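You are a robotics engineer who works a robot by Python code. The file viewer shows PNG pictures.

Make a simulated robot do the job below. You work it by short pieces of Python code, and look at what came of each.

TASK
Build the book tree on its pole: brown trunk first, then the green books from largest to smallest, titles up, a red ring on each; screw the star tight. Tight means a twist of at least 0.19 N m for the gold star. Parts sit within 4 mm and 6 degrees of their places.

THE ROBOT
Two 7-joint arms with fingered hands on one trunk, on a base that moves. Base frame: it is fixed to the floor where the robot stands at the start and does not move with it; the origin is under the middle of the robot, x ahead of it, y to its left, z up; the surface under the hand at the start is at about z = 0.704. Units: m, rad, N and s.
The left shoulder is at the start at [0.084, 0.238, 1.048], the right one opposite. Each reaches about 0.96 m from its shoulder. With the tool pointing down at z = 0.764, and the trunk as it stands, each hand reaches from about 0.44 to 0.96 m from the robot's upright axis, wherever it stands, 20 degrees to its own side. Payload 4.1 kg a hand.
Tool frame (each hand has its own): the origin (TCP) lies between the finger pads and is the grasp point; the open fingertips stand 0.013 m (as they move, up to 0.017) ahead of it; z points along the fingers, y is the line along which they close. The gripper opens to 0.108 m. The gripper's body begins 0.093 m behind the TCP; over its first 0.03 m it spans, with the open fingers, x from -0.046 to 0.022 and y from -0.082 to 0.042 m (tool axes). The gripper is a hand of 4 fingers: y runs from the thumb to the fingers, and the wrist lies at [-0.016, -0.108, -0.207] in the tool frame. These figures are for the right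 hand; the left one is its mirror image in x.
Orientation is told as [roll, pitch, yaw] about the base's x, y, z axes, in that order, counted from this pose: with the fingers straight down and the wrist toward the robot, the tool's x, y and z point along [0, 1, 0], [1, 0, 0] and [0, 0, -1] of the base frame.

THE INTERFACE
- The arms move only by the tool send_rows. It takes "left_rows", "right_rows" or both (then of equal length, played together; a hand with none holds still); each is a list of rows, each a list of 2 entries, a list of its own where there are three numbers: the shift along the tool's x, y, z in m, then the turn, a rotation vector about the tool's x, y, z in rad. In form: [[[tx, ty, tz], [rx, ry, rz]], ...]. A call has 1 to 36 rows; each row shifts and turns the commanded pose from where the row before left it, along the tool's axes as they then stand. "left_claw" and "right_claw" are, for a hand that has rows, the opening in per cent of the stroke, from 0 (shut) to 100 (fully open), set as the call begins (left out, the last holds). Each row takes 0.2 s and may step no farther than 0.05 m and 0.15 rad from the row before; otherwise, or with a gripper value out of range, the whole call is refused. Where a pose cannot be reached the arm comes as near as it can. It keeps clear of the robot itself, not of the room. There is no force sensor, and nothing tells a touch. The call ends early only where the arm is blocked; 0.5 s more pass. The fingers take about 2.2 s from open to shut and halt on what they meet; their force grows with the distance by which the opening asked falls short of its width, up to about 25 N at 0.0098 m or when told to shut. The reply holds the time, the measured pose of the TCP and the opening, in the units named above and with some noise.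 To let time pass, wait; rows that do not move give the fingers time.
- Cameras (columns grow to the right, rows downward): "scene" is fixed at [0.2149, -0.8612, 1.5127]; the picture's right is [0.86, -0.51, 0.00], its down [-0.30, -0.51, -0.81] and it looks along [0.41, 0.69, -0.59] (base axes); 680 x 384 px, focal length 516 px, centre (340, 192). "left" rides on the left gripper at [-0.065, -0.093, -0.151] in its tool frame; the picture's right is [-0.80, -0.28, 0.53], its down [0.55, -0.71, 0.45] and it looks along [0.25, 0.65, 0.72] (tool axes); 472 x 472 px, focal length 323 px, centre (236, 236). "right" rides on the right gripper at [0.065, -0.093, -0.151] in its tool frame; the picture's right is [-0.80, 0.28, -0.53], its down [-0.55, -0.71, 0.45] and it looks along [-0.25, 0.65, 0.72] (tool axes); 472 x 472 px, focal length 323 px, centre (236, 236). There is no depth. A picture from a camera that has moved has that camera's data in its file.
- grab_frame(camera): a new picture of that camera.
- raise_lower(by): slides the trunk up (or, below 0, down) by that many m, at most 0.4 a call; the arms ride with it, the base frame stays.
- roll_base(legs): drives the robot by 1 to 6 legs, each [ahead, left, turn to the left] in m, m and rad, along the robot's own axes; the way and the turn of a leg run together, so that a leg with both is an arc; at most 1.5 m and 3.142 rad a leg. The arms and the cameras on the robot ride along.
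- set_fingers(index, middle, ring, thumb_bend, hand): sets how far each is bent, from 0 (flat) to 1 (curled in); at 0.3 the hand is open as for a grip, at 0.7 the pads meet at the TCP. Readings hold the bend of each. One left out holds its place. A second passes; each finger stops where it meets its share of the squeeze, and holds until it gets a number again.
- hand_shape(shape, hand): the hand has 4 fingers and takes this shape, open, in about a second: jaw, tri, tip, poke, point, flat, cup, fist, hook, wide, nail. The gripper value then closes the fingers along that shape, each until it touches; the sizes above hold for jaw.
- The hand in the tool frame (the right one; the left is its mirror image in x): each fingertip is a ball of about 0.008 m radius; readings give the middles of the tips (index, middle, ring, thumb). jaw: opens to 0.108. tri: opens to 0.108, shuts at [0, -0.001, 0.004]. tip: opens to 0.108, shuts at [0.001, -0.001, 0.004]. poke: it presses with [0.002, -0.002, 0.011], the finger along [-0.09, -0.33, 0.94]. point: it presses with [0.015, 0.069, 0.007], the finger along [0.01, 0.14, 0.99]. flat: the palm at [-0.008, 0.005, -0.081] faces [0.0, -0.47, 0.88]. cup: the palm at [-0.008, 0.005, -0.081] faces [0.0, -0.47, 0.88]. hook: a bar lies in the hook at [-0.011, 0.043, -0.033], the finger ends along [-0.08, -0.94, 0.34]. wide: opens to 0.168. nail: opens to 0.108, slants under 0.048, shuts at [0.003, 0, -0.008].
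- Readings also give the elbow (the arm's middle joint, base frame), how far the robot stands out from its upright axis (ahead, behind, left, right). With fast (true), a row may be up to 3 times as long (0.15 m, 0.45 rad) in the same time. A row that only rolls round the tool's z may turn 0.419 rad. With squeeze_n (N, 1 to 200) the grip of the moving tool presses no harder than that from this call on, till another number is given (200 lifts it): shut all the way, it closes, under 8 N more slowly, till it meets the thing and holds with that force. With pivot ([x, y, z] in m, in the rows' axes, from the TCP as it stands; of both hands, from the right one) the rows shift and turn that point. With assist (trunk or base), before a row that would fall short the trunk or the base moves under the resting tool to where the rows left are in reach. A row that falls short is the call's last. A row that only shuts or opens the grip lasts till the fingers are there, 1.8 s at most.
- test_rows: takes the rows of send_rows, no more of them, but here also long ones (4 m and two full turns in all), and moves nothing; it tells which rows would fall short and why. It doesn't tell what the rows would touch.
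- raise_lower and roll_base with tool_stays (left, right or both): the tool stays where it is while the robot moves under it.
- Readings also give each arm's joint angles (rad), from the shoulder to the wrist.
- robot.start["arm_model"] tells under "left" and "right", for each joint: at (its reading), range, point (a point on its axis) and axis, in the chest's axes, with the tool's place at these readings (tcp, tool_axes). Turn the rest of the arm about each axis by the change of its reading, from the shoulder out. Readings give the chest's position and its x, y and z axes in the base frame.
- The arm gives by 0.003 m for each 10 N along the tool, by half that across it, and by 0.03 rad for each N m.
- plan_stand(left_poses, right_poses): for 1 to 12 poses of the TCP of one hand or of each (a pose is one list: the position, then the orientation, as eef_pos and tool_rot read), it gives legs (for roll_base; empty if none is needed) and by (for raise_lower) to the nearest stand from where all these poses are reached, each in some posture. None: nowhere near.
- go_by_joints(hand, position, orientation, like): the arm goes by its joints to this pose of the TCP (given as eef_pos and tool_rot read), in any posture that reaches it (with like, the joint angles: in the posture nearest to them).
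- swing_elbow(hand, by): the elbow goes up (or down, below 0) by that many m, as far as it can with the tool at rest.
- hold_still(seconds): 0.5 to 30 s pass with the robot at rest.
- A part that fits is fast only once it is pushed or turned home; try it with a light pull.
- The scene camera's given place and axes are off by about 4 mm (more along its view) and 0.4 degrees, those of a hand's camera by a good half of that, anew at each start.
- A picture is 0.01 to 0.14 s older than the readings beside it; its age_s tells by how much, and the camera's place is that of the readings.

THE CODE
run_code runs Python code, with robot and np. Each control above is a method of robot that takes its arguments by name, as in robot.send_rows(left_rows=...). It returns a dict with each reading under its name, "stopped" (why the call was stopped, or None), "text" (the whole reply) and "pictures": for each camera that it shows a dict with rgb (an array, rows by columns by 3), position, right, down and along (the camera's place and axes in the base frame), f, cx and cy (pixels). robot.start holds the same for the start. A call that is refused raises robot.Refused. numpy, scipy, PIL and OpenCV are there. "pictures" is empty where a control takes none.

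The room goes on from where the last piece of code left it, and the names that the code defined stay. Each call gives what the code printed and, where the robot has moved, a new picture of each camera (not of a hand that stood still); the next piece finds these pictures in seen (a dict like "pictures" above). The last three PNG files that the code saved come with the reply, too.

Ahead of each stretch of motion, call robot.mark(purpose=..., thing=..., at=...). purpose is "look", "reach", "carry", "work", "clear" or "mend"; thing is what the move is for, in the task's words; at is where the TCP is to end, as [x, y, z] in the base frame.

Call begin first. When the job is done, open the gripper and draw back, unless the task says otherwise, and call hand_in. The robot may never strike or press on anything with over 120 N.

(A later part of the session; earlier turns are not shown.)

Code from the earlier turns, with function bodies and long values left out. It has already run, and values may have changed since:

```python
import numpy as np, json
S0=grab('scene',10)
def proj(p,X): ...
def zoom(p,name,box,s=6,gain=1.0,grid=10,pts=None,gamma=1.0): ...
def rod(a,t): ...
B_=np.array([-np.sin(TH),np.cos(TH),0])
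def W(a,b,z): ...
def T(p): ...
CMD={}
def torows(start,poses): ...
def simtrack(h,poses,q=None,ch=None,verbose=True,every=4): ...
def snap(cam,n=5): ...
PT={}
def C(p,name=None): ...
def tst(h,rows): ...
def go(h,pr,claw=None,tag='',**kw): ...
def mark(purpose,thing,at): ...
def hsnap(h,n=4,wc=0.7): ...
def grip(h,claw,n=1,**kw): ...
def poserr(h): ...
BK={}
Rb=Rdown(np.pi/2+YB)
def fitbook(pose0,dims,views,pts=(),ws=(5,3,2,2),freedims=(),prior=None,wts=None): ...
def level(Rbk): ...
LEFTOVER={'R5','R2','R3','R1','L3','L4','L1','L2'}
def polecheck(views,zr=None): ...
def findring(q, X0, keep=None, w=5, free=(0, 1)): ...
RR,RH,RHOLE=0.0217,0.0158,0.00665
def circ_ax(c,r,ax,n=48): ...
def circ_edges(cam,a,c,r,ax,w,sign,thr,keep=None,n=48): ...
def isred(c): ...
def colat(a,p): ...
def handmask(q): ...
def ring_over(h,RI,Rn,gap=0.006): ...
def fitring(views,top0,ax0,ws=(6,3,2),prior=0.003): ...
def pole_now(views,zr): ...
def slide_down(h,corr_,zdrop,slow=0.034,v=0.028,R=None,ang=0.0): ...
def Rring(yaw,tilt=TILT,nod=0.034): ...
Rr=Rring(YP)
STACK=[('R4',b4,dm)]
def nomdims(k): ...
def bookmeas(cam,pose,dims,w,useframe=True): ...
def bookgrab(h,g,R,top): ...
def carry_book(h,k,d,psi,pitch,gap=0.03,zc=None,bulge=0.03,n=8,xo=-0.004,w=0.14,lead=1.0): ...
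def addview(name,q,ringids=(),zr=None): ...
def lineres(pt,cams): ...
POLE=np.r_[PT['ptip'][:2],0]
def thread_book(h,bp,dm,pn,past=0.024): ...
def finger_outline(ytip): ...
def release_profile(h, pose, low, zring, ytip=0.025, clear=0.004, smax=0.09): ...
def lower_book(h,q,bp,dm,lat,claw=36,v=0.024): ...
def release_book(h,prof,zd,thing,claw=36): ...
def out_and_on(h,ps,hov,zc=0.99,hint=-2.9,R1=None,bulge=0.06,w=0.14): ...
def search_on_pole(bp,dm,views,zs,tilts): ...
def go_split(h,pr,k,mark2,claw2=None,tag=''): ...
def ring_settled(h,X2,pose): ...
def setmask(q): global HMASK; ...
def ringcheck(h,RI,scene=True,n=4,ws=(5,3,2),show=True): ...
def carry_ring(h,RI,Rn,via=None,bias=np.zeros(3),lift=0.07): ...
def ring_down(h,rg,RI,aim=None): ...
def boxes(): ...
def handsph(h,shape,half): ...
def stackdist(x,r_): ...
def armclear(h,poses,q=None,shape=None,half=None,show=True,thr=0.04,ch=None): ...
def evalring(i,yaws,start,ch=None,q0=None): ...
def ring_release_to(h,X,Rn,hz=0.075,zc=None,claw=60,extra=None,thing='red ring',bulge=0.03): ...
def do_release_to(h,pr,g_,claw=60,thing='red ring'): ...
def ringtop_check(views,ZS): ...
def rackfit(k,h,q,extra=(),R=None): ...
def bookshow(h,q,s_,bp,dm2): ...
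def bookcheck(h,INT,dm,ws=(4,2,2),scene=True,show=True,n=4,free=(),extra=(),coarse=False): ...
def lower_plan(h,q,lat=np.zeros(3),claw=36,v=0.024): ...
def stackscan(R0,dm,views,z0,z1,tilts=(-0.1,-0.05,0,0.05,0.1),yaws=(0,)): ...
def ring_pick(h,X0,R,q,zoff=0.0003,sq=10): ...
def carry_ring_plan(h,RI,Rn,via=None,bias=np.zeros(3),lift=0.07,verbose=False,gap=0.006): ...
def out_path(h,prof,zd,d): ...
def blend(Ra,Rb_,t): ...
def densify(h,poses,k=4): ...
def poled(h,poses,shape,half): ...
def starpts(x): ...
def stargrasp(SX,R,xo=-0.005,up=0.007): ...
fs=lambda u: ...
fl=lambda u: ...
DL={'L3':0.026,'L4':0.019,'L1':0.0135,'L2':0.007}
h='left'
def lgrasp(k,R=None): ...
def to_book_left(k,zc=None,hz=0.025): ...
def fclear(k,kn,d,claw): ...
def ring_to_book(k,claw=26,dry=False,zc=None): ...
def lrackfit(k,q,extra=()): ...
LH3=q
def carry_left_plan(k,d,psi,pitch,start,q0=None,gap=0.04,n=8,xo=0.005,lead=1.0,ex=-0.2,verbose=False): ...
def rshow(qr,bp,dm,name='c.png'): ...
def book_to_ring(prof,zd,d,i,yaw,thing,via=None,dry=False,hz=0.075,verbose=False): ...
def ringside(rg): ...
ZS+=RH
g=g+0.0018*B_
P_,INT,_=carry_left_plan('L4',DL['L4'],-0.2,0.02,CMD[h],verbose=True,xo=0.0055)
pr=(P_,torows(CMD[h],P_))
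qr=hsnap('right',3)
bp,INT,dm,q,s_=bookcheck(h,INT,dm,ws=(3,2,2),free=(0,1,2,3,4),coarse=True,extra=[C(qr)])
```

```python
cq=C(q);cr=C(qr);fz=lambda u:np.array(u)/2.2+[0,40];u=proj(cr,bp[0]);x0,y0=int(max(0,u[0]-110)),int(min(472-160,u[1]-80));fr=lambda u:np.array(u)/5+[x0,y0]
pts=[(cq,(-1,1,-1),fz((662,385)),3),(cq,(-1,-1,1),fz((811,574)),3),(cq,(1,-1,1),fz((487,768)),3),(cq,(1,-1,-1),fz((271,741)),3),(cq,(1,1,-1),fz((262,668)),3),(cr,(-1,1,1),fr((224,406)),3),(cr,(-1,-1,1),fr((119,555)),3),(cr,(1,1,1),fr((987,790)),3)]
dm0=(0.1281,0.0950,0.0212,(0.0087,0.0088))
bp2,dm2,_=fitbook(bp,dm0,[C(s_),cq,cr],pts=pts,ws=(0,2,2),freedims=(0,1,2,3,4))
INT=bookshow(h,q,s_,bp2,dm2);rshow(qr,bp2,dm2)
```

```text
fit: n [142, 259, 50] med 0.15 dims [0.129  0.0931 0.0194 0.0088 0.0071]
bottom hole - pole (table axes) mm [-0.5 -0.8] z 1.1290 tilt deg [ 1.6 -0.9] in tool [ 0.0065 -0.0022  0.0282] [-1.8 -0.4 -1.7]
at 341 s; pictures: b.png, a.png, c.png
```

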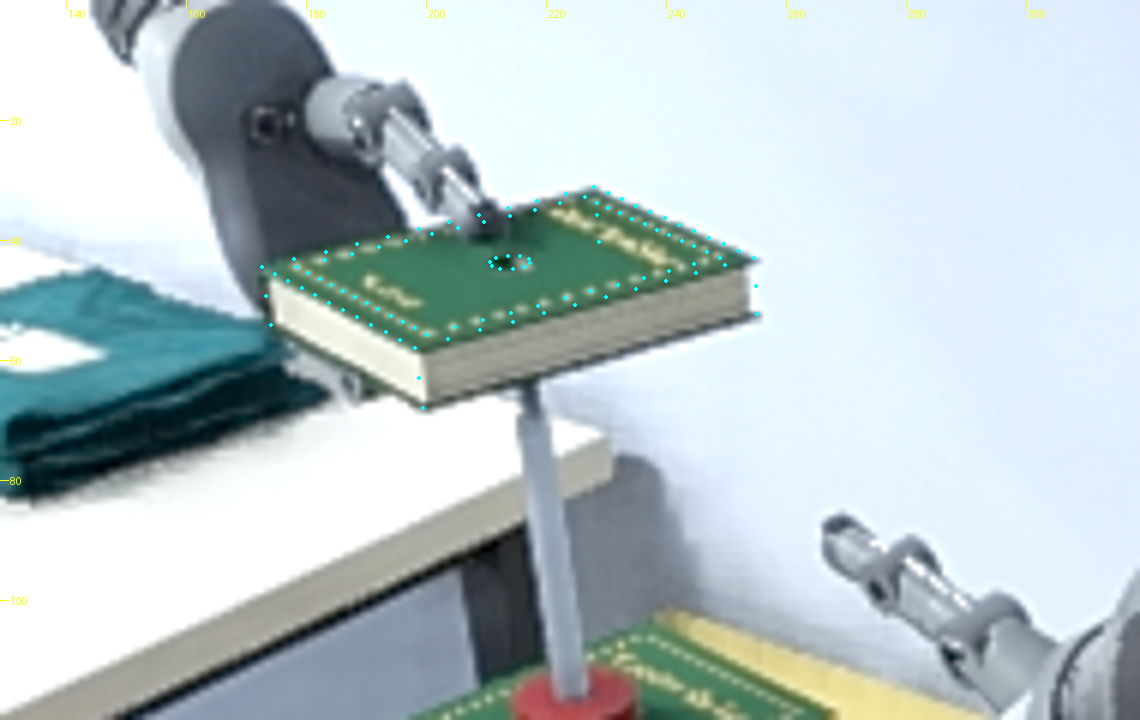

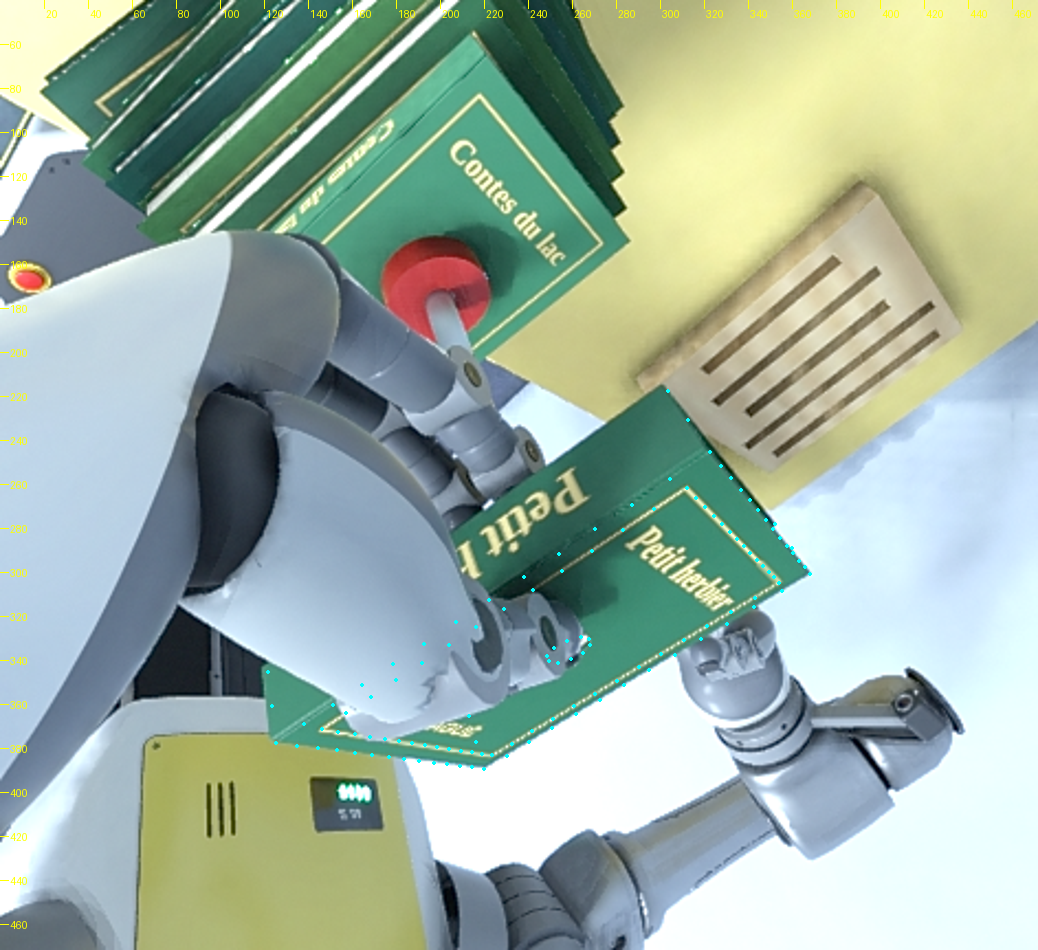

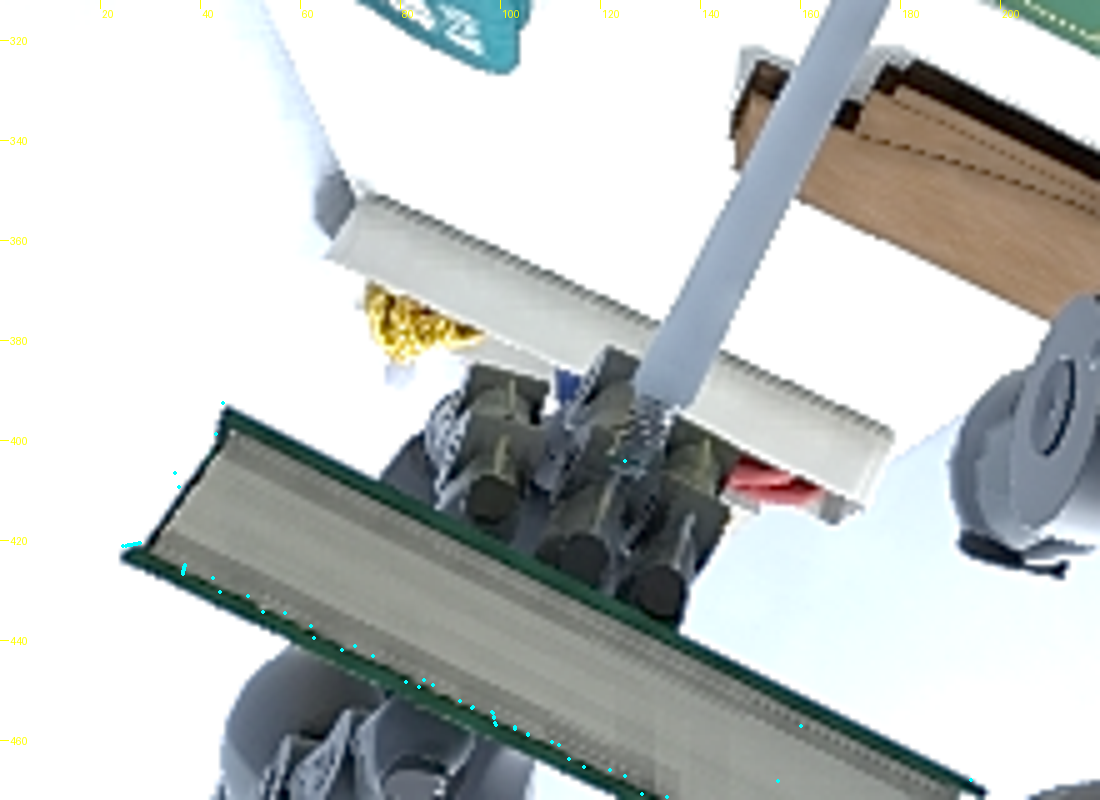

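```python
bp,dm=bp2,(dm2[0],0.094,0.0203,(dm2[3][0],0.0076))
r=thread_book(h,bp,dm,POLE,past=0.024)
qr=hsnap('right',3)
bp,INT,dm,q,s_=bookcheck(h,INT,dm,n=3,extra=[C(qr)])
for cl in(40,60,85):
    prof_,zd_=release_profile(h,q['pose'],STACK[-1][1:],ZS,ytip=0.0078+cl/100*0.0535);print(cl,'tcp z %.3f'%prof_[0,1],prof_[::3,2].round(3))
print(LEFTOVER)
for i in(4,5,6):evalring(i,(0.2,0.5,0.8,1.1,1.4,1.6),(W(0.6,0.1,1.05),Rring(0.5)),q0=[0.9,1.1,-0.7,1.5,1.2,-1.2,1.4])
```

```text
t 343.8 err [0.9 0.6 0.9] [-4.  2.  2.] gap 0.0151 q [0.808, 1.328, -0.449, 1.97, 2.382, -1.311, 2.168] elb [0.25 0.32 1.13] chest z 1.147 ["left joints allow a turn about the tool's z of: [5.061, -1.047]"]
right cam-cmd [-1.7 -1.5 -0. ] [-1.8  1.7  0.7] eef-cmd [-1.9  0.5 -1.2] [-0.6  0.6  1.7]
left cam-cmd [ 1.8  2.1 -0.6] [-4.6  2.2  2.6] eef-cmd [0.9 0.6 0.9] [-3.9  2.1  2.4]
fit: n [140, 279, 217] med 0.39 dims [0.129  0.094  0.0203 0.0088 0.0076]
bottom hole - pole (table axes) mm [0.8 0.7] z 1.0827 tilt deg [-0.5  0. ] in tool [ 0.0062 -0.0016  0.0281] [-2.1 -1.2 -1.1]
40 tcp z 1.044 [ 0.034  0.031  0.028  0.026  0.023  0.02   0.014  0.005 -0.002 -0.002 -0.002 -0.002 -0.002 -0.002 -0.002 -0.002]
60 tcp z 1.049 [ 0.028  0.026  0.025  0.023  0.021  0.018  0.011  0.003 -0.002 -0.002 -0.002 -0.002 -0.002 -0.002 -0.002 -0.002]
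85 tcp z 1.057 [ 0.023  0.02   0.019  0.019  0.017  0.013  0.009  0.003 -0.002 -0.002 -0.002 -0.002 -0.002 -0.002 -0.002 -0.002]
{'L2', 'L1'}
ring 4 yaw 0.2 [ 0.99  0.73 -0.31  0.18  1.61 -0.98 -0.45] m 0.15 err 0.075 near: {'table2': (-0.017, 'palm', 0), 'lrack': (-0.003, 'thumb', 0)}
ring 4 yaw 0.5 [ 0.82  0.82 -0.57  0.57  1.56 -0.66  0.17] m 0.25 err 0.026 near: {'table2': (-0.017, 'palm', 0), 'lrack': (-0.003, 'thumb', 0)}
ring 4 yaw 0.8 [ 0.74  0.86 -0.73  0.78  1.05 -0.5   1.03] m 0.25 err 0.000 near: {'table2': (-0.017, 'palm', 0), 'lrack': (0.001, 'thumb', 0)}
ring 4 yaw 1.1 [ 0.67  0.83 -0.72  0.89  0.52 -0.64  1.72] m 0.25 err 0.000 near: {'L2': (0.036, 'fore', 0), 'lrack': (0.001, 'curl', 0), 'table2': (-0.009, 'palm', 0)}
ring 4 yaw 1.4 [ 0.7   0.78 -0.76  0.88  0.32 -0.86  2.11] m 0.25 err 0.000 near: {'L2': (0.02, 'fore', 0), 'L1': (0.034, 'fore', 0), 'lrack': (-0.001, 'curl', 0), 'table2': (0.01, 'palm', 0)}
ring 4 yaw 1.6 [ 0.75  0.74 -0.8   0.82  0.28 -1.    2.29] m 0.25 err 0.000 near: {'L2': (0.019, 'fore', 0), 'L1': (0.016, 'fore', 0), 'lrack': (-0.002, 'curl', 0), 'table2': (0.016, 'index', 0)}
ring 5 yaw 0.2 [ 0.88  0.73 -0.45  0.52  1.58 -0.85 -0.14] m 0.25 err 0.034 near: {'table2': (0.036, 'flange', 0), 'lrack': (0.01, 'thumb', 0)}
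ring 5 yaw 0.5 [ 0.79  0.82 -0.7   0.78  1.35 -0.57  0.55] m 0.25 err 0.000 near: {'lrack': (0.01, 'thumb', 0)}
ring 5 yaw 0.8 [ 0.69  0.83 -0.75  0.98  0.71 -0.57  1.4 ] m 0.25 err 0.000 near: {'L2': (0.04, 'fore', 0), 'lrack': (0.014, 'thumb', 0)}
ring 5 yaw 1.1 [ 0.67  0.79 -0.76  1.03  0.37 -0.77  1.9 ] m 0.25 err 0.000 near: {'L2': (0.026, 'fore', 0), 'L1': (0.015, 'fore', 0), 'lrack': (0.012, 'curl', 0)}
ring 5 yaw 1.4 [ 0.72  0.73 -0.81  1.    0.25 -1.    2.23] m 0.25 err 0.000 near: {'L1': (0.005, 'fore', 0), 'L2': (0.02, 'palm', 0), 'lrack': (0.009, 'curl', 0)}
ring 5 yaw 1.6 [ 0.78  0.67 -0.85  0.92  0.24 -1.14  2.39] m 0.25 err 0.000 near: {'L1': (0.008, 'fore', 0), 'lrack': (0.009, 'curl', 0), 'L2': (0.016, 'palm', 0)}
ring 6 yaw 0.2 [ 0.85  0.73 -0.69  0.8   1.48 -0.68  0.26] m 0.25 err 0.000 near: {'L2': (0.036, 'flange', 0), 'lrack': (0.019, 'thumb', 0)}
ring 6 yaw 0.5 [ 0.73  0.78 -0.8   1.07  0.89 -0.57  1.12] m 0.25 err 0.000 near: {'L1': (0.029, 'flange', 0), 'L2': (0.027, 'flange', 0), 'lrack': (0.019, 'thumb', 0)}
ring 6 yaw 0.8 [ 0.68  0.74 -0.79  1.14  0.44 -0.72  1.7 ] m 0.25 err 0.000 near: {'L1': (0.013, 'flange', 0), 'lrack': (0.023, 'thumb', 0), 'L2': (0.023, 'palm', 0)}
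ring 6 yaw 1.1 [ 0.7   0.7  -0.84  1.15  0.24 -0.94  2.09] m 0.25 err 0.000 near: {'L1': (0.003, 'palm', 0), 'stack': (0.038, 'fore', 0), 'lrack': (0.021, 'curl', 0), 'L2': (0.026, 'palm', 0)}
ring 6 yaw 1.4 [ 0.77  0.63 -0.89  1.09  0.19 -1.18  2.36] m 0.25 err 0.000 near: {'stack': (0.001, 'fore', 0), 'lrack': (0.017, 'curl', 0), 'L2': (0.03, 'palm', 0), 'L1': (-0.0, 'palm', 0)}
ring 6 yaw 1.6 [ 0.82  0.56 -0.93  0.99  0.21 -1.31  2.51] m 0.25 err 0.000 near: {'stack': (-0.017, 'fore', 0), 'lrack': (0.018, 'curl', 0), 'L2': (0.03, 'palm', 0), 'L1': (0.004, 'palm', 0)}
at 344 s; pictures: scene, left, b.png, a.png
```

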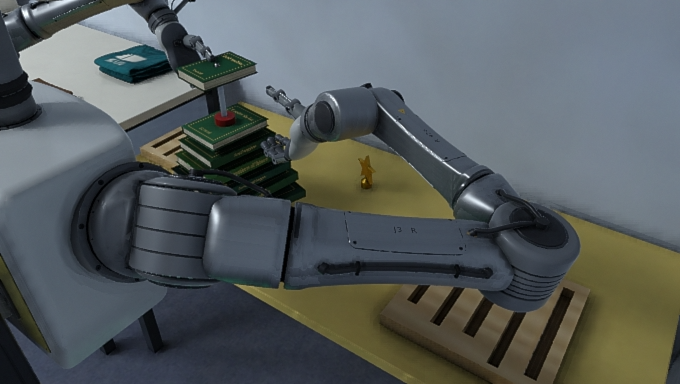

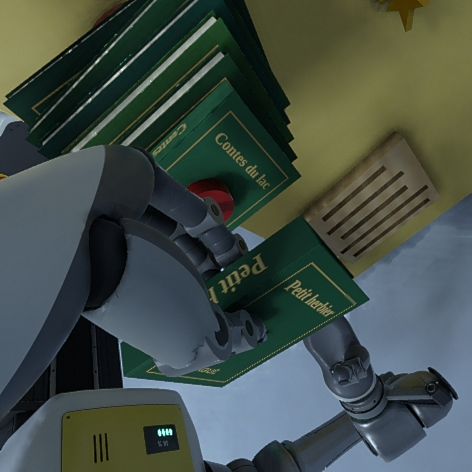

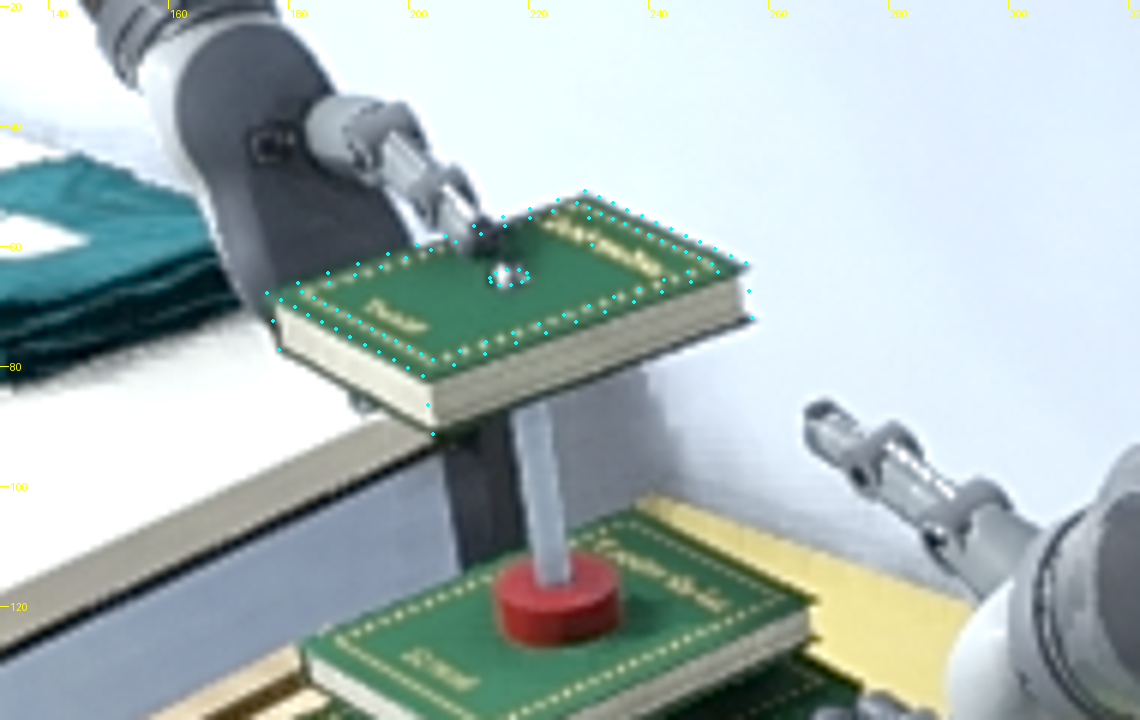

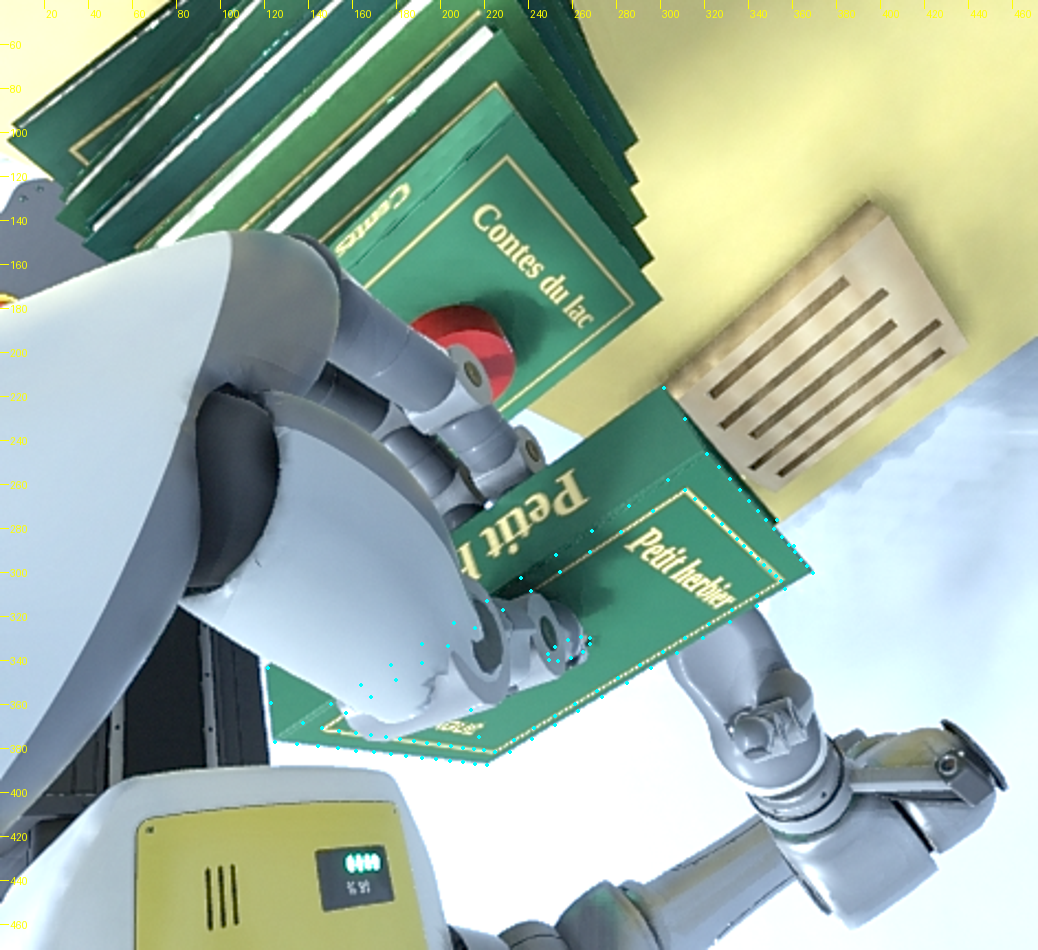

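```python
CL=85;pr,prof,zd=lower_plan(h,q,claw=CL)
r=go(h,pr,tag='book down')
assert poserr(h)<0.005
mark('clear','green book (7th largest)',CMD[h][0]-0.09*zd);r=grip(h,CL)
dmL4=dm
q=hsnap(h,2);s_=snap('scene',2);qr=hsnap('right',2)
b_=stackscan(level(bp[1]),dm,[C(q),C(s_),C(qr)],ZS,ZS+0.04)
rshow(qr,b_,dm)
book_to_ring(prof,zd,0.019,6,0.33,'x',dry=True,verbose=True)
```

```text
n 4 q [ 0.76  1.3  -0.47  1.97  2.34 -1.29  2.13] arm-pole 0.23 margin 0.49 hand-pole (np.float64(0.013), 3, 7)
near: {'pole': (0.009, 'ftip', 3), 'stack': (0.018, 'finger', 3)}
every row is in reach
dz -0.0339; fingertip tops over ring [ 0.023  0.02   0.018  0.013  0.006 -0.002 -0.002 -0.002 -0.002 -0.002]
t 345.1 err [ 1.3 -0.2 -1.1] [-4.  3.  0.] gap 0.0151 q [0.754, 1.309, -0.471, 1.979, 2.34, -1.279, 2.124] elb [0.25 0.32 1.11] chest z 1.1471 ["left joints allow a turn about the tool's z of: [4.363, -1.222]"]
t 347.6 err [ 1.1 -0.7 -1.3] [-3.  3.  2.] gap 0.094 q [0.754, 1.309, -0.473, 1.979, 2.34, -1.279, 2.124] elb [0.25 0.32 1.11] chest z 1.147 ["left joints allow a turn about the tool's z of: [4.363, -1.222]"]
left cam-cmd [ 1.9 -0.3 -1. ] [-3.8  3.4  1.3] eef-cmd [ 1.1 -0.7 -1.3] [-3.4  3.   2.4]
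right cam-cmd [-1.8 -1.5  0.1] [-1.8  1.6  0.7] eef-cmd [-2.   0.5 -1.2] [-2.6  0.4  0.7]
[(551, np.float64(1.007), -0.1), (523, np.float64(1.007), -0.05), (474, np.float64(1.01), -0.1)]
fit: n [131, 223, 268] med 0.25 dims [0.129  0.094  0.0203 0.0088 0.0076]
centre - pole mm [0.4 1.4] bottom 1.0073 top 1.0276 tilt [-4.2 -4.6]
out path [(6, -2), (18, -4), (32, -10)]
near: {'pole': (0.014, 'ftip', 0), 'stack': (0.003, 'finger', 1)}
0 tcp [0.55 0.02 1.05] [ 0.72  1.33 -0.41  1.75  2.36 -1.48  1.94] e0.000 elb [0.24 0.32 1.11] wr [0.57 0.23 1.16] pole 0.30
2 tcp [0.58 0.03 1.03] [ 0.78  1.28 -0.45  1.7   2.18 -1.5   1.81] e0.000 elb [0.26 0.31 1.11] wr [0.59 0.23 1.16] pole 0.30
4 tcp [0.62 0.05 1.01] [ 0.83  1.23 -0.5   1.64  1.97 -1.48  1.64] e0.000 elb [0.28 0.3  1.1 ] wr [0.61 0.22 1.17] pole 0.29
6 tcp [0.66 0.07 0.99] [ 0.86  1.19 -0.55  1.6   1.77 -1.41  1.48] e0.000 elb [0.3  0.29 1.1 ] wr [0.63 0.22 1.16] pole 0.28
8 tcp [0.71 0.09 0.96] [ 0.87  1.14 -0.6   1.55  1.58 -1.28  1.31] e0.000 elb [0.31 0.28 1.08] wr [0.64 0.22 1.14] pole 0.27
10 tcp [0.75 0.11 0.91] [ 0.85  1.06 -0.65  1.44  1.4  -1.11  1.13] e0.000 elb [0.32 0.27 1.06] wr [0.66 0.22 1.09] pole 0.27
12 tcp [0.8  0.13 0.86] [ 0.84  0.97 -0.69  1.29  1.26 -0.91  0.94] e0.000 elb [0.34 0.24 1.03] wr [0.68 0.22 1.04] pole 0.28
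14 tcp [0.82 0.14 0.8 ] [ 0.81  0.88 -0.72  1.16  1.18 -0.73  0.81] e0.000 elb [0.34 0.22 1.  ] wr [0.68 0.22 0.97] pole 0.27
15 tcp [0.82 0.14 0.79] [ 0.8   0.87 -0.72  1.15  1.17 -0.71  0.8 ] e0.000 elb [0.34 0.22 1.  ] wr [0.68 0.22 0.96] pole 0.27
near: {}
near: {}
near: {'L2': (0.03, 'flange', 0), 'lrack': (0.019, 'thumb', 0)}
7 16 [ 0.8   0.87 -0.72  1.15  1.17 -0.71  0.8 ] [ 0.78  0.76 -0.74  0.95  1.23 -0.6   0.64] m 0.50 0.92 every row is in reach
at 348 s; pictures: scene, left, c.png
```

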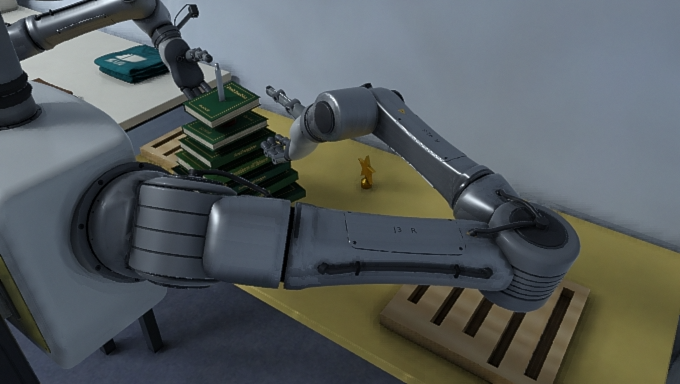

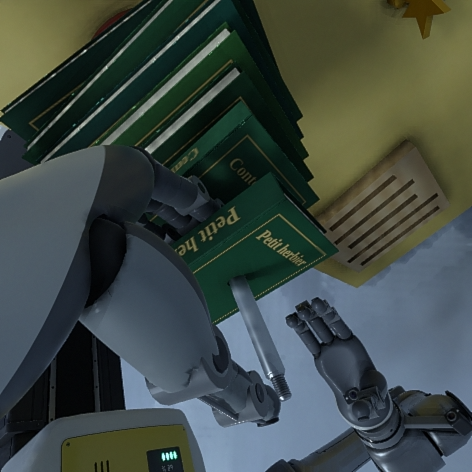

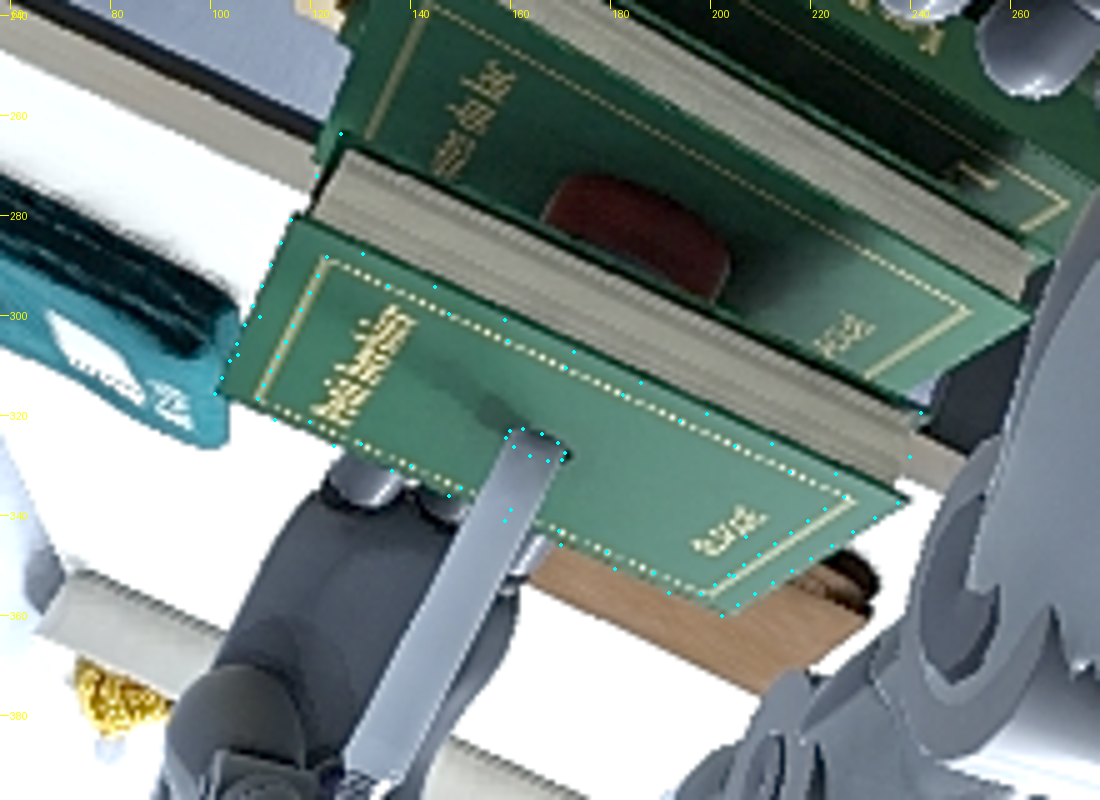

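```python
Rn=book_to_ring(prof,zd,0.019,6,0.33,'x')
ql=hsnap(h,3);s_=snap('scene',3);qr=hsnap('right',3)
bb=stackscan(level(b_[1]),dmL4,[C(s_),C(qr)],ZS-0.003,ZS+0.012,tilts=(-0.05,0,0.05),yaws=(-0.06,0,0.06))
rshow(qr,bb,dmL4);X=findring(ql,PT['r6'])
STACK.append(('L4',bb,dmL4))
```

```text
out path [(6, -2), (18, -4), (32, -10)]
near: {'pole': (0.014, 'ftip', 0), 'stack': (0.003, 'finger', 1)}
near: {}
near: {}
near: {'L2': (0.03, 'flange', 0), 'lrack': (0.019, 'thumb', 0)}
7 16 [ 0.8   0.87 -0.72  1.15  1.17 -0.71  0.8 ] [ 0.78  0.76 -0.74  0.95  1.23 -0.6   0.64] m 0.50 0.92 every row is in reach
t 349.6 err [0.6 1.  1.2] [-5.  2.  1.] gap 0.0921 q [0.709, 1.354, -0.426, 1.772, 2.409, -1.456, 1.944] elb [0.24 0.33 1.12] chest z 1.147 ["left joints allow a turn about the tool's z of: [3.665, -1.047]"]
cmd drift [0.2 0.2 0.7]
t 354.2 err [-1.4 -2.5 -0.7] [-2.  2. -2.] gap 0.0668 q [0.784, 0.873, -0.712, 1.161, 1.164, -0.705, 0.798] elb [0.33 0.22 1.  ] chest z 1.1485 ["left joints allow a turn about the tool's z of: [0.698, -1.222]"]
left cam-cmd [ 0.7 -1.8 -2.3] [-2.5 -0.5 -5.7] eef-cmd [-1.4 -2.5 -0.7] [-2.1  2.2 -2.1]
right cam-cmd [-1.6 -1.8  0.1] [-1.7  1.5  0.6] eef-cmd [-1.9  0.2 -1.1] [-2.6  0.3  1.7]
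[(496, np.float64(0.992), 0), (471, np.float64(0.992), 0), (469, np.float64(0.992), 0)]
fit: n [215, 271] med 0.21 dims [0.129  0.094  0.0203 0.0088 0.0076]
centre - pole mm [ 0.5 -2.3] bottom 0.9914 top 1.0117 tilt [0.4 0.2]
ring at [0.692  0.4607] moved mm [1.2 0.4] n 51 med 0.13
at 354 s; pictures: scene, left, c.png
```

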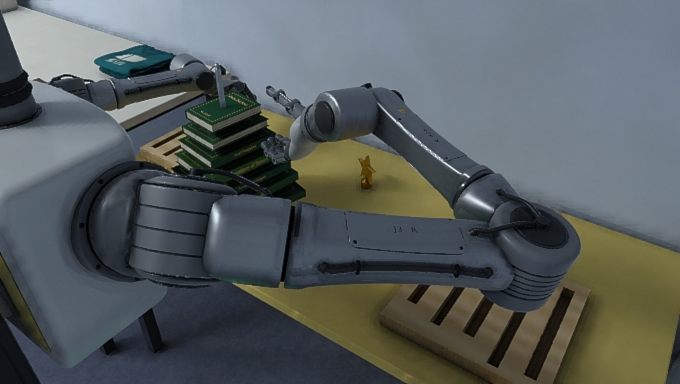

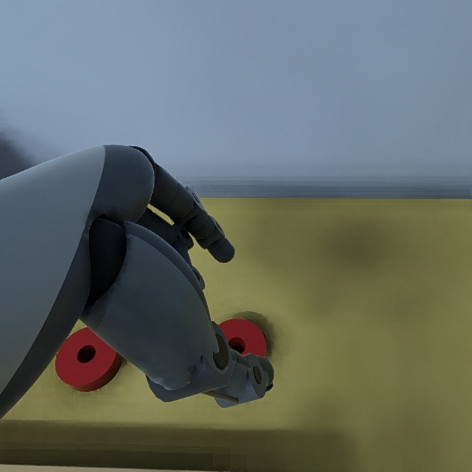

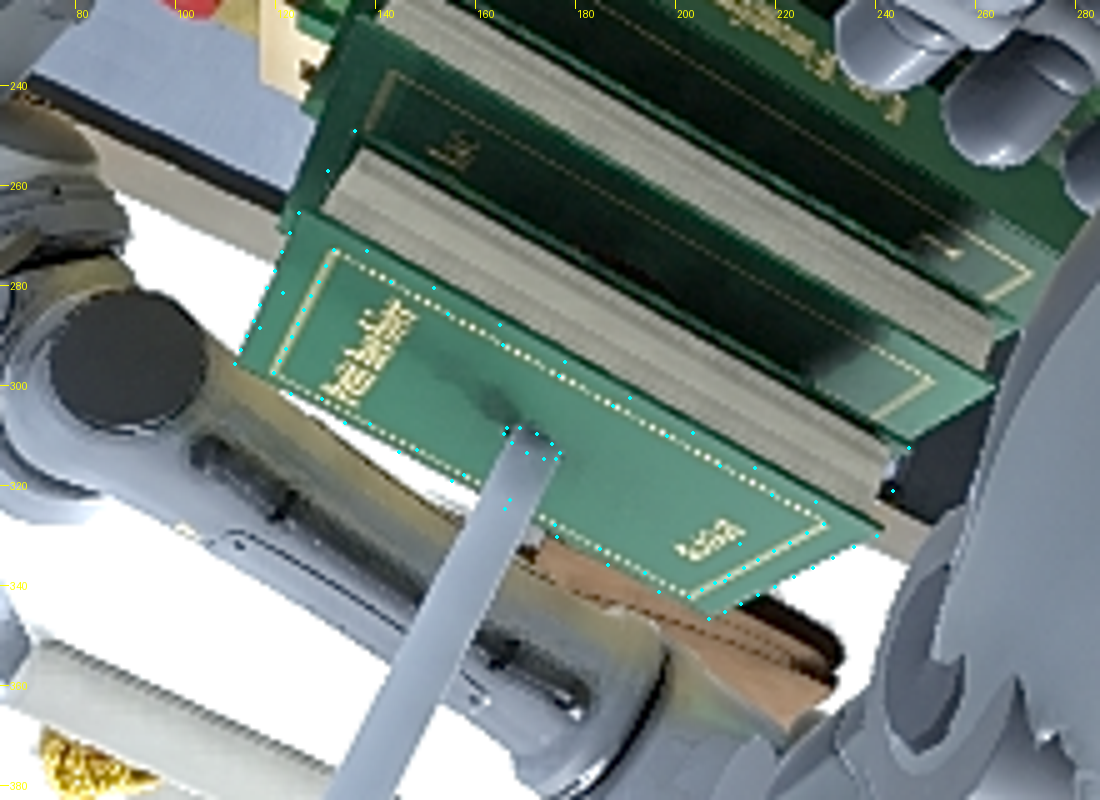

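```python
ZS=1.0098
zoom(ql,'b.png',(0,400,472,472),2.5,1.8,gamma=0.7,grid=20,pts=proj(C(ql),np.array([W(0.745,b,0.733) for b in np.arange(0.093,0.3,0.01)])))
RI=ring_pick(h,PT['r6'],Rn,ql,zoff=0.0005)
if RI is not None:
    pr=carry_ring_plan(h,RI,Rr,verbose=False,lift=0.12)
```

```text
ring at [0.692  0.4607] moved mm [1.2 0.4] n 51 med 0.13
t 355.7 err [ 0.5 -0.1  0.4] [ 0.  1. -4.] gap 0.0668 q [0.778, 0.757, -0.719, 0.951, 1.23, -0.606, 0.621] elb [0.35 0.19 0.97] chest z 1.1485 ["left joints allow a turn about the tool's z of: [0.0, -1.047]"]
left cam-cmd [ 2.2 -2.1 -0.3] [-4.2  2.6 -4.8] eef-cmd [ 0.5 -0.1  0.4] [ 0.   1.4 -4.1]
tips z [0.7141 0.716 ]
ring at [0.6916 0.4613] moved mm [0.3 0.8] n 88 med 0.18
t 359.0 err [ 1.  -0.3  0.6] [ 0.  1. -4.] gap 0.0341 q [0.778, 0.757, -0.721, 0.951, 1.229, -0.606, 0.625] elb [0.35 0.19 0.97] chest z 1.1485 ["left joints allow a turn about the tool's z of: [0.0, -1.047]"]
[0.0, 0.021, 0.004] [0.0033, -0.0313, 0.0036]
left cam-cmd [ 2.5 -2.3 -0.1] [-3.9  2.8 -4.5] eef-cmd [ 1.  -0.3  0.6] [ 0.   1.4 -4.1]
ring at [0.6889 0.4597] moved mm [-2.7 -1.6] n 69 med 0.12
in tool [ 0.0022 -0.0036  0.0001]
n 21 q [ 1.02  1.25 -0.43  2.14  1.94 -1.24  0.7 ] margin 0.37 arm-pole 0.24 hand-pole (np.float64(0.028), 20, 6)
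near: {'L2': (0.035, 'flange', 0), 'lrack': (0.031, 'thumb', 0), 'pole': (0.014, 'ttip', 20)}
every row is in reach
at 359 s; pictures: scene, left, b.png, a.png
```

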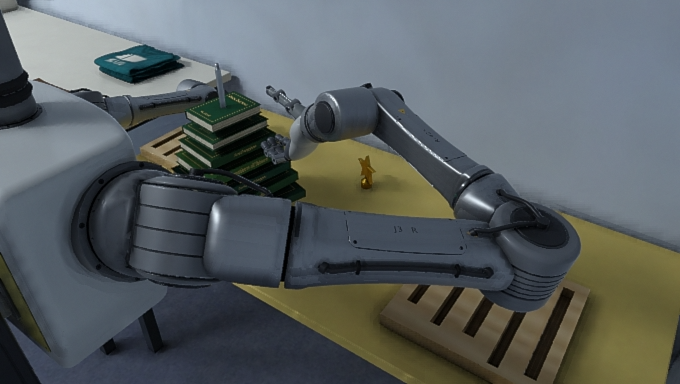

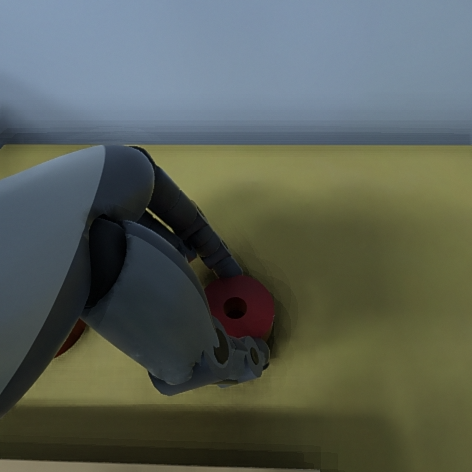

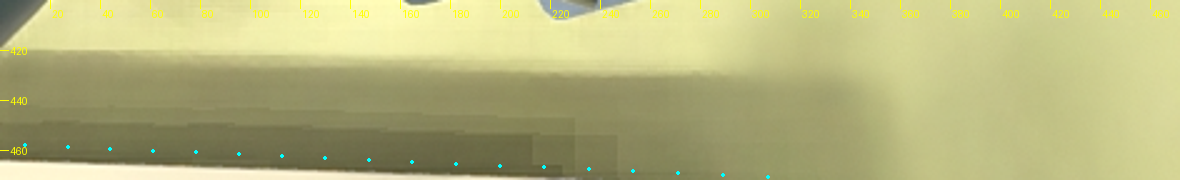

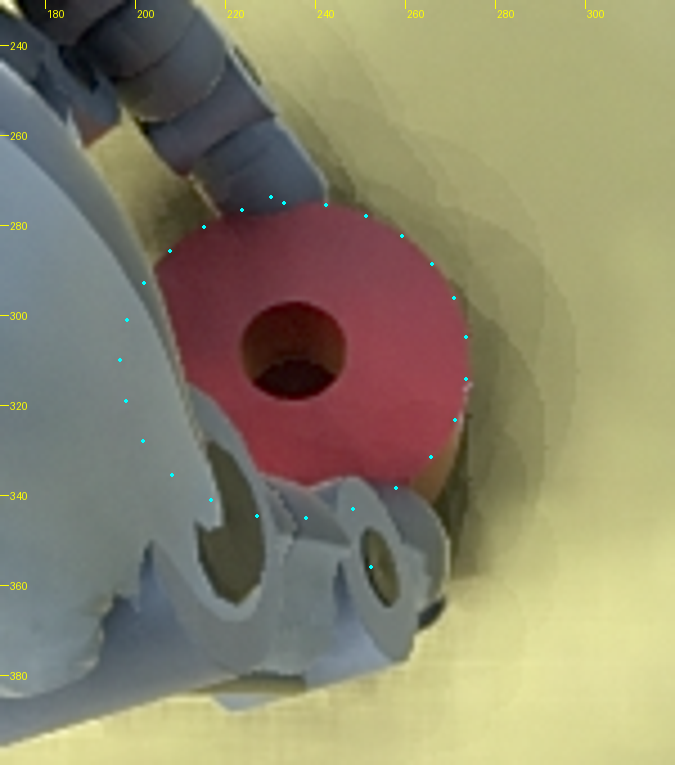

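```python
LRK=hsnap(h,3)
mark('carry','red ring',np.r_[pr[0][-1][0][:2],ZS+RH])
r=go(h,pr,tag='ring over')
rg,RI,q,s_=ringcheck(h,RI);ringside(rg)
```

```text
left cam-cmd [ 2.5 -2.3 -0.1] [-3.9  2.8 -4.5] eef-cmd [ 1.  -0.3  0.6] [ 0.   1.4 -4.1]
t 363.7 err [-0.6 -1.4  1.7] [-5. -1. -2.] gap 0.0348 q [1.026, 1.267, -0.428, 2.154, 1.957, -1.236, 0.702] elb [0.3  0.29 1.15] chest z 1.1459 ["left joints allow a turn about the tool's z of: [2.094, -2.967]"]
left cam-cmd [0.2 0.1 1.5] [-4.6  2.1 -2. ] eef-cmd [-0.6 -1.4  1.7] [-5.3 -0.7 -1.9]
ring fit n [64, 48, 19, 53] med 0.11
bottom hole - pole mm [-1.4 -0.2] z 1.1172 tilt [0.3 1.9] in tool [ 0.0008 -0.0048 -0.0021] [-0.509 -0.053 -0.859]
right cam-cmd [-1.6 -1.7  0. ] [-1.6  1.8  0.8] eef-cmd [-1.8  0.2 -1.2] [-2.6  0.7 -1.3]
at 364 s; pictures: scene, left, a.png, b.png, c.png
```

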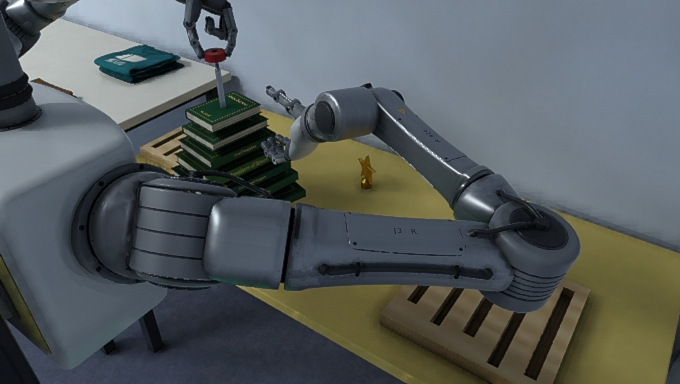

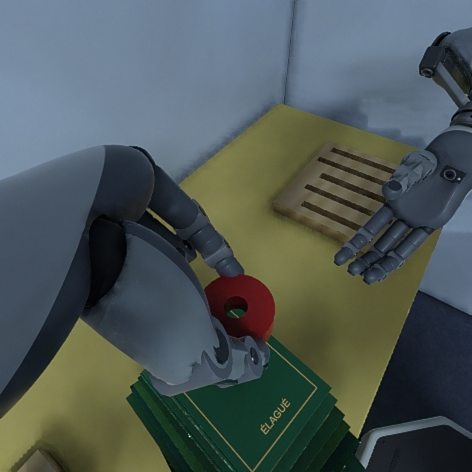

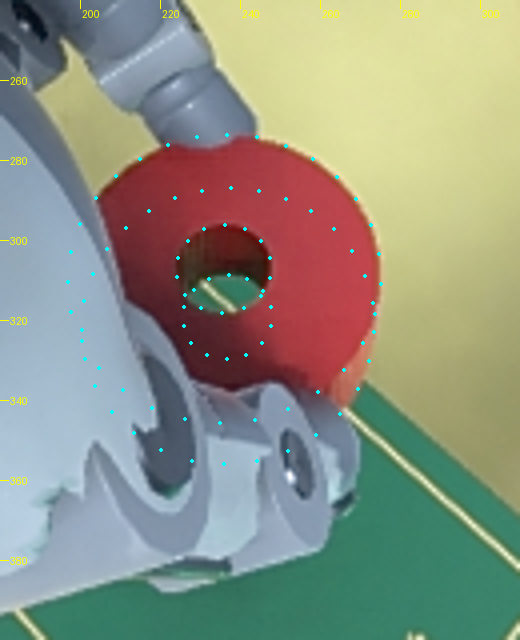

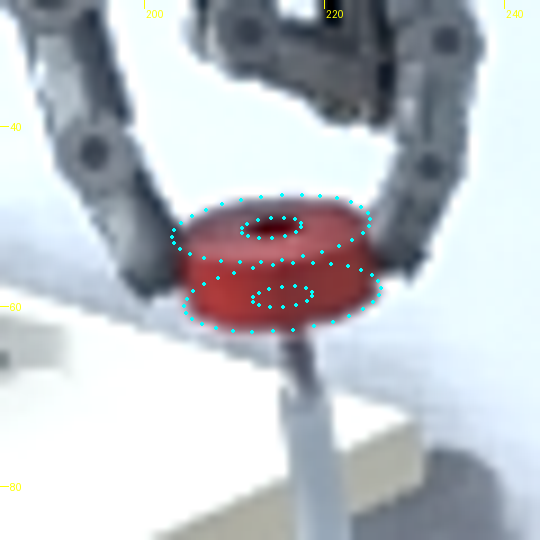

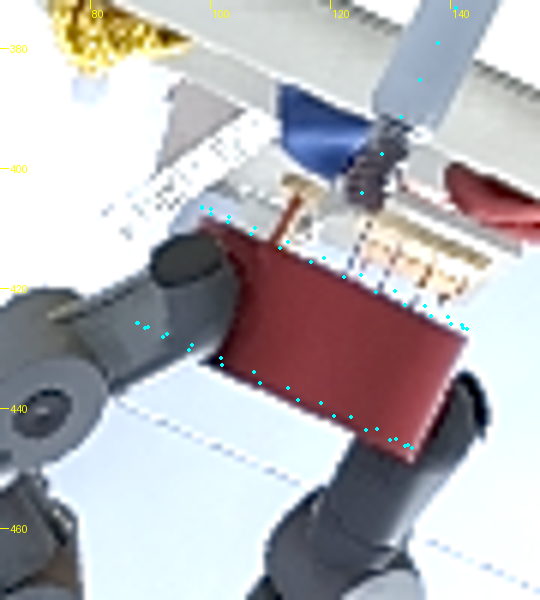

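```python
rg,RI,q,s_=ring_down(h,rg,RI)
q0=[0.83,1.0,-0.95,1.45,0.72,-1.85,2.15]
for k in('L1','L2'):
  g=lgrasp(k)
  for tilt in(0,-0.1,-0.2,-0.3):
    Rg=Rb@rod(np.array([0,1.,0]),tilt);qg,_,m=simtrack(h,[(g,Rg)]*3,q=q0,verbose=False);print(k,tilt,qg.round(2),T(Rg[:,2]).round(2),end=' ');armclear(h,[(g,Rg)],q=qg,shape='jaw',half=0.015)
    P_,_,_=carry_left_plan(k,DL[k],-0.2,0.03,(g,Rg),q0=qg)
```

```text
near: {'pole': (0.006, 'ttip', 10), 'stack': (0.001, 'ttip', 10)}
t 366.4 err [ 0.6 -2.   2.2] [-3.  3. -4.] gap 0.0343 q [0.822, 1.234, -0.503, 2.222, 1.78, -1.1, 0.628] elb [0.28 0.3  1.1 ] chest z 1.1459 ["left joints allow a turn about the tool's z of: [3.316, -3.142]"]
left cam-cmd [ 2.  -0.4  1. ] [-6.   2.4 -4.2] eef-cmd [ 0.6 -2.   2.2] [-3.4  3.  -4. ]
ring fit n [58, 14, 0] med 0.12
bottom hole - pole mm [ 1.1 -0.3] z 1.0102 tilt [ 1.5 -1.8] in tool [ 0.0016 -0.004  -0.0008] [-0.544  0.002 -0.839]
L1 0 [ 0.86  0.85 -1.    1.58  0.72 -1.95  2.34] [ 0.  0. -1.] near: {'stack': (-0.015, 'fore', 0), 'L1': (0.003, 'ftip', 0), 'lrack': (0.032, 'itip', 0), 'L2': (0.004, 'finger', 0)}
psi -0.2 n 20 q [ 0.93  1.35 -0.48  1.92  2.45 -1.36  2.23] margin 0.01 near: {'stack': (-0.015, 'fore', 0), 'L1': (-0.002, 'ftip', 0), 'L2': (0.013, 'finger', 0), 'pole': (0.009, 'ftip', 19)}
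L1 -0.1 [ 0.81  0.87 -0.98  1.65  0.65 -1.91  2.4 ] [ 0.1  0.  -1. ] near: {'stack': (-0.017, 'fore', 0), 'L1': (0.003, 'ftip', 0), 'lrack': (0.029, 'ftip', 0), 'L2': (0.004, 'finger', 0)}
psi -0.2 n 20 q [ 0.83  1.31 -0.34  1.97  2.37 -1.35  2.22] margin 0.02 near: {'stack': (-0.016, 'fore', 0), 'L1': (-0.002, 'ftip', 0), 'L2': (0.011, 'finger', 0), 'lrack': (0.038, 'ftip', 0), 'pole': (0.008, 'ftip', 19)}
L1 -0.2 [ 0.76  0.88 -0.97  1.71  0.57 -1.88  2.46] [ 0.2   0.   -0.98] near: {'stack': (-0.021, 'fore', 0), 'pole': (0.039, 'fore', 0), 'L1': (0.003, 'ftip', 0), 'lrack': (0.027, 'ftip', 0), 'L2': (0.003, 'finger', 0)}
psi -0.2 n 20 q [ 0.76  1.27 -0.24  2.    2.3  -1.34  2.19] margin 0.05 near: {'stack': (-0.018, 'fore', 0), 'pole': (0.008, 'ftip', 19), 'L1': (-0.002, 'ftip', 0), 'L2': (0.01, 'finger', 0), 'lrack': (0.036, 'ftip', 0)}
L1 -0.3 [ 0.71  0.9  -0.95  1.76  0.48 -1.84  2.52] [ 0.3   0.   -0.96] near: {'stack': (-0.022, 'fore', 0), 'pole': (0.035, 'fore', 0), 'L1': (0.003, 'ftip', 0), 'lrack': (0.024, 'ftip', 0), 'L2': (0.003, 'finger', 0)}
psi -0.2 n 20 q [ 0.7   1.23 -0.16  2.04  2.23 -1.32  2.16] margin 0.08 near: {'stack': (-0.022, 'fore', 0), 'pole': (0.008, 'ftip', 19), 'L1': (-0.002, 'ftip', 0), 'L2': (0.009, 'finger', 0), 'lrack': (0.033, 'ftip', 0)}
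L2 0 [ 0.82  0.93 -0.99  1.53  0.71 -1.84  2.25] [ 0.  0. -1.] near: {'L2': (0.003, 'ftip', 0), 'L1': (0.013, 'thumb', 0), 'lrack': (0.025, 'itip', 0)}
psi -0.2 n 21 q [ 0.94  1.35 -0.49  1.93  2.46 -1.36  2.23] margin 0.04 near: {'L1': (0.018, 'thumb', 0), 'L2': (-0.002, 'ftip', 0), 'lrack': (0.034, 'ftip', 0), 'pole': (0.007, 'ftip', 20)}
L2 -0.1 [ 0.76  0.95 -0.96  1.61  0.64 -1.8   2.32] [ 0.1  0.  -1. ] near: {'stack': (0.039, 'fore', 0), 'L2': (0.003, 'ftip', 0), 'L1': (0.013, 'thumb', 0), 'lrack': (0.022, 'ftip', 0)}
psi -0.2 n 21 q [ 0.85  1.33 -0.38  1.97  2.39 -1.33  2.2 ] margin 0.08 near: {'stack': (0.04, 'fore', 0), 'L1': (0.018, 'thumb', 0), 'L2': (-0.002, 'ftip', 0), 'lrack': (0.031, 'ftip', 0), 'pole': (0.007, 'ftip', 20)}
L2 -0.2 [ 0.71  0.97 -0.94  1.67  0.57 -1.76  2.39] [ 0.2   0.   -0.98] near: {'stack': (0.036, 'fore', 0), 'L2': (0.003, 'ftip', 0), 'L1': (0.013, 'thumb', 0), 'lrack': (0.02, 'ftip', 0)}
psi -0.2 n 21 q [ 0.78  1.3  -0.28  2.    2.32 -1.31  2.17] margin 0.11 near: {'stack': (0.038, 'fore', 0), 'L1': (0.018, 'thumb', 0), 'L2': (-0.002, 'ftip', 0), 'lrack': (0.029, 'ftip', 0), 'pole': (0.007, 'ftip', 20)}
L2 -0.3 [ 0.66  0.98 -0.92  1.72  0.48 -1.71  2.45] [ 0.3   0.   -0.96] near: {'stack': (0.031, 'fore', 0), 'L2': (0.003, 'ftip', 0), 'L1': (0.013, 'thumb', 0), 'lrack': (0.017, 'ftip', 0)}
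psi -0.2 n 21 q [ 0.71  1.26 -0.19  2.04  2.25 -1.3   2.14] margin 0.15 near: {'stack': (0.034, 'fore', 0), 'L1': (0.018, 'thumb', 0), 'L2': (-0.002, 'ftip', 0), 'lrack': (0.026, 'ftip', 0), 'pole': (0.007, 'ftip', 20)}
at 366 s; pictures: scene, left, a.png
```

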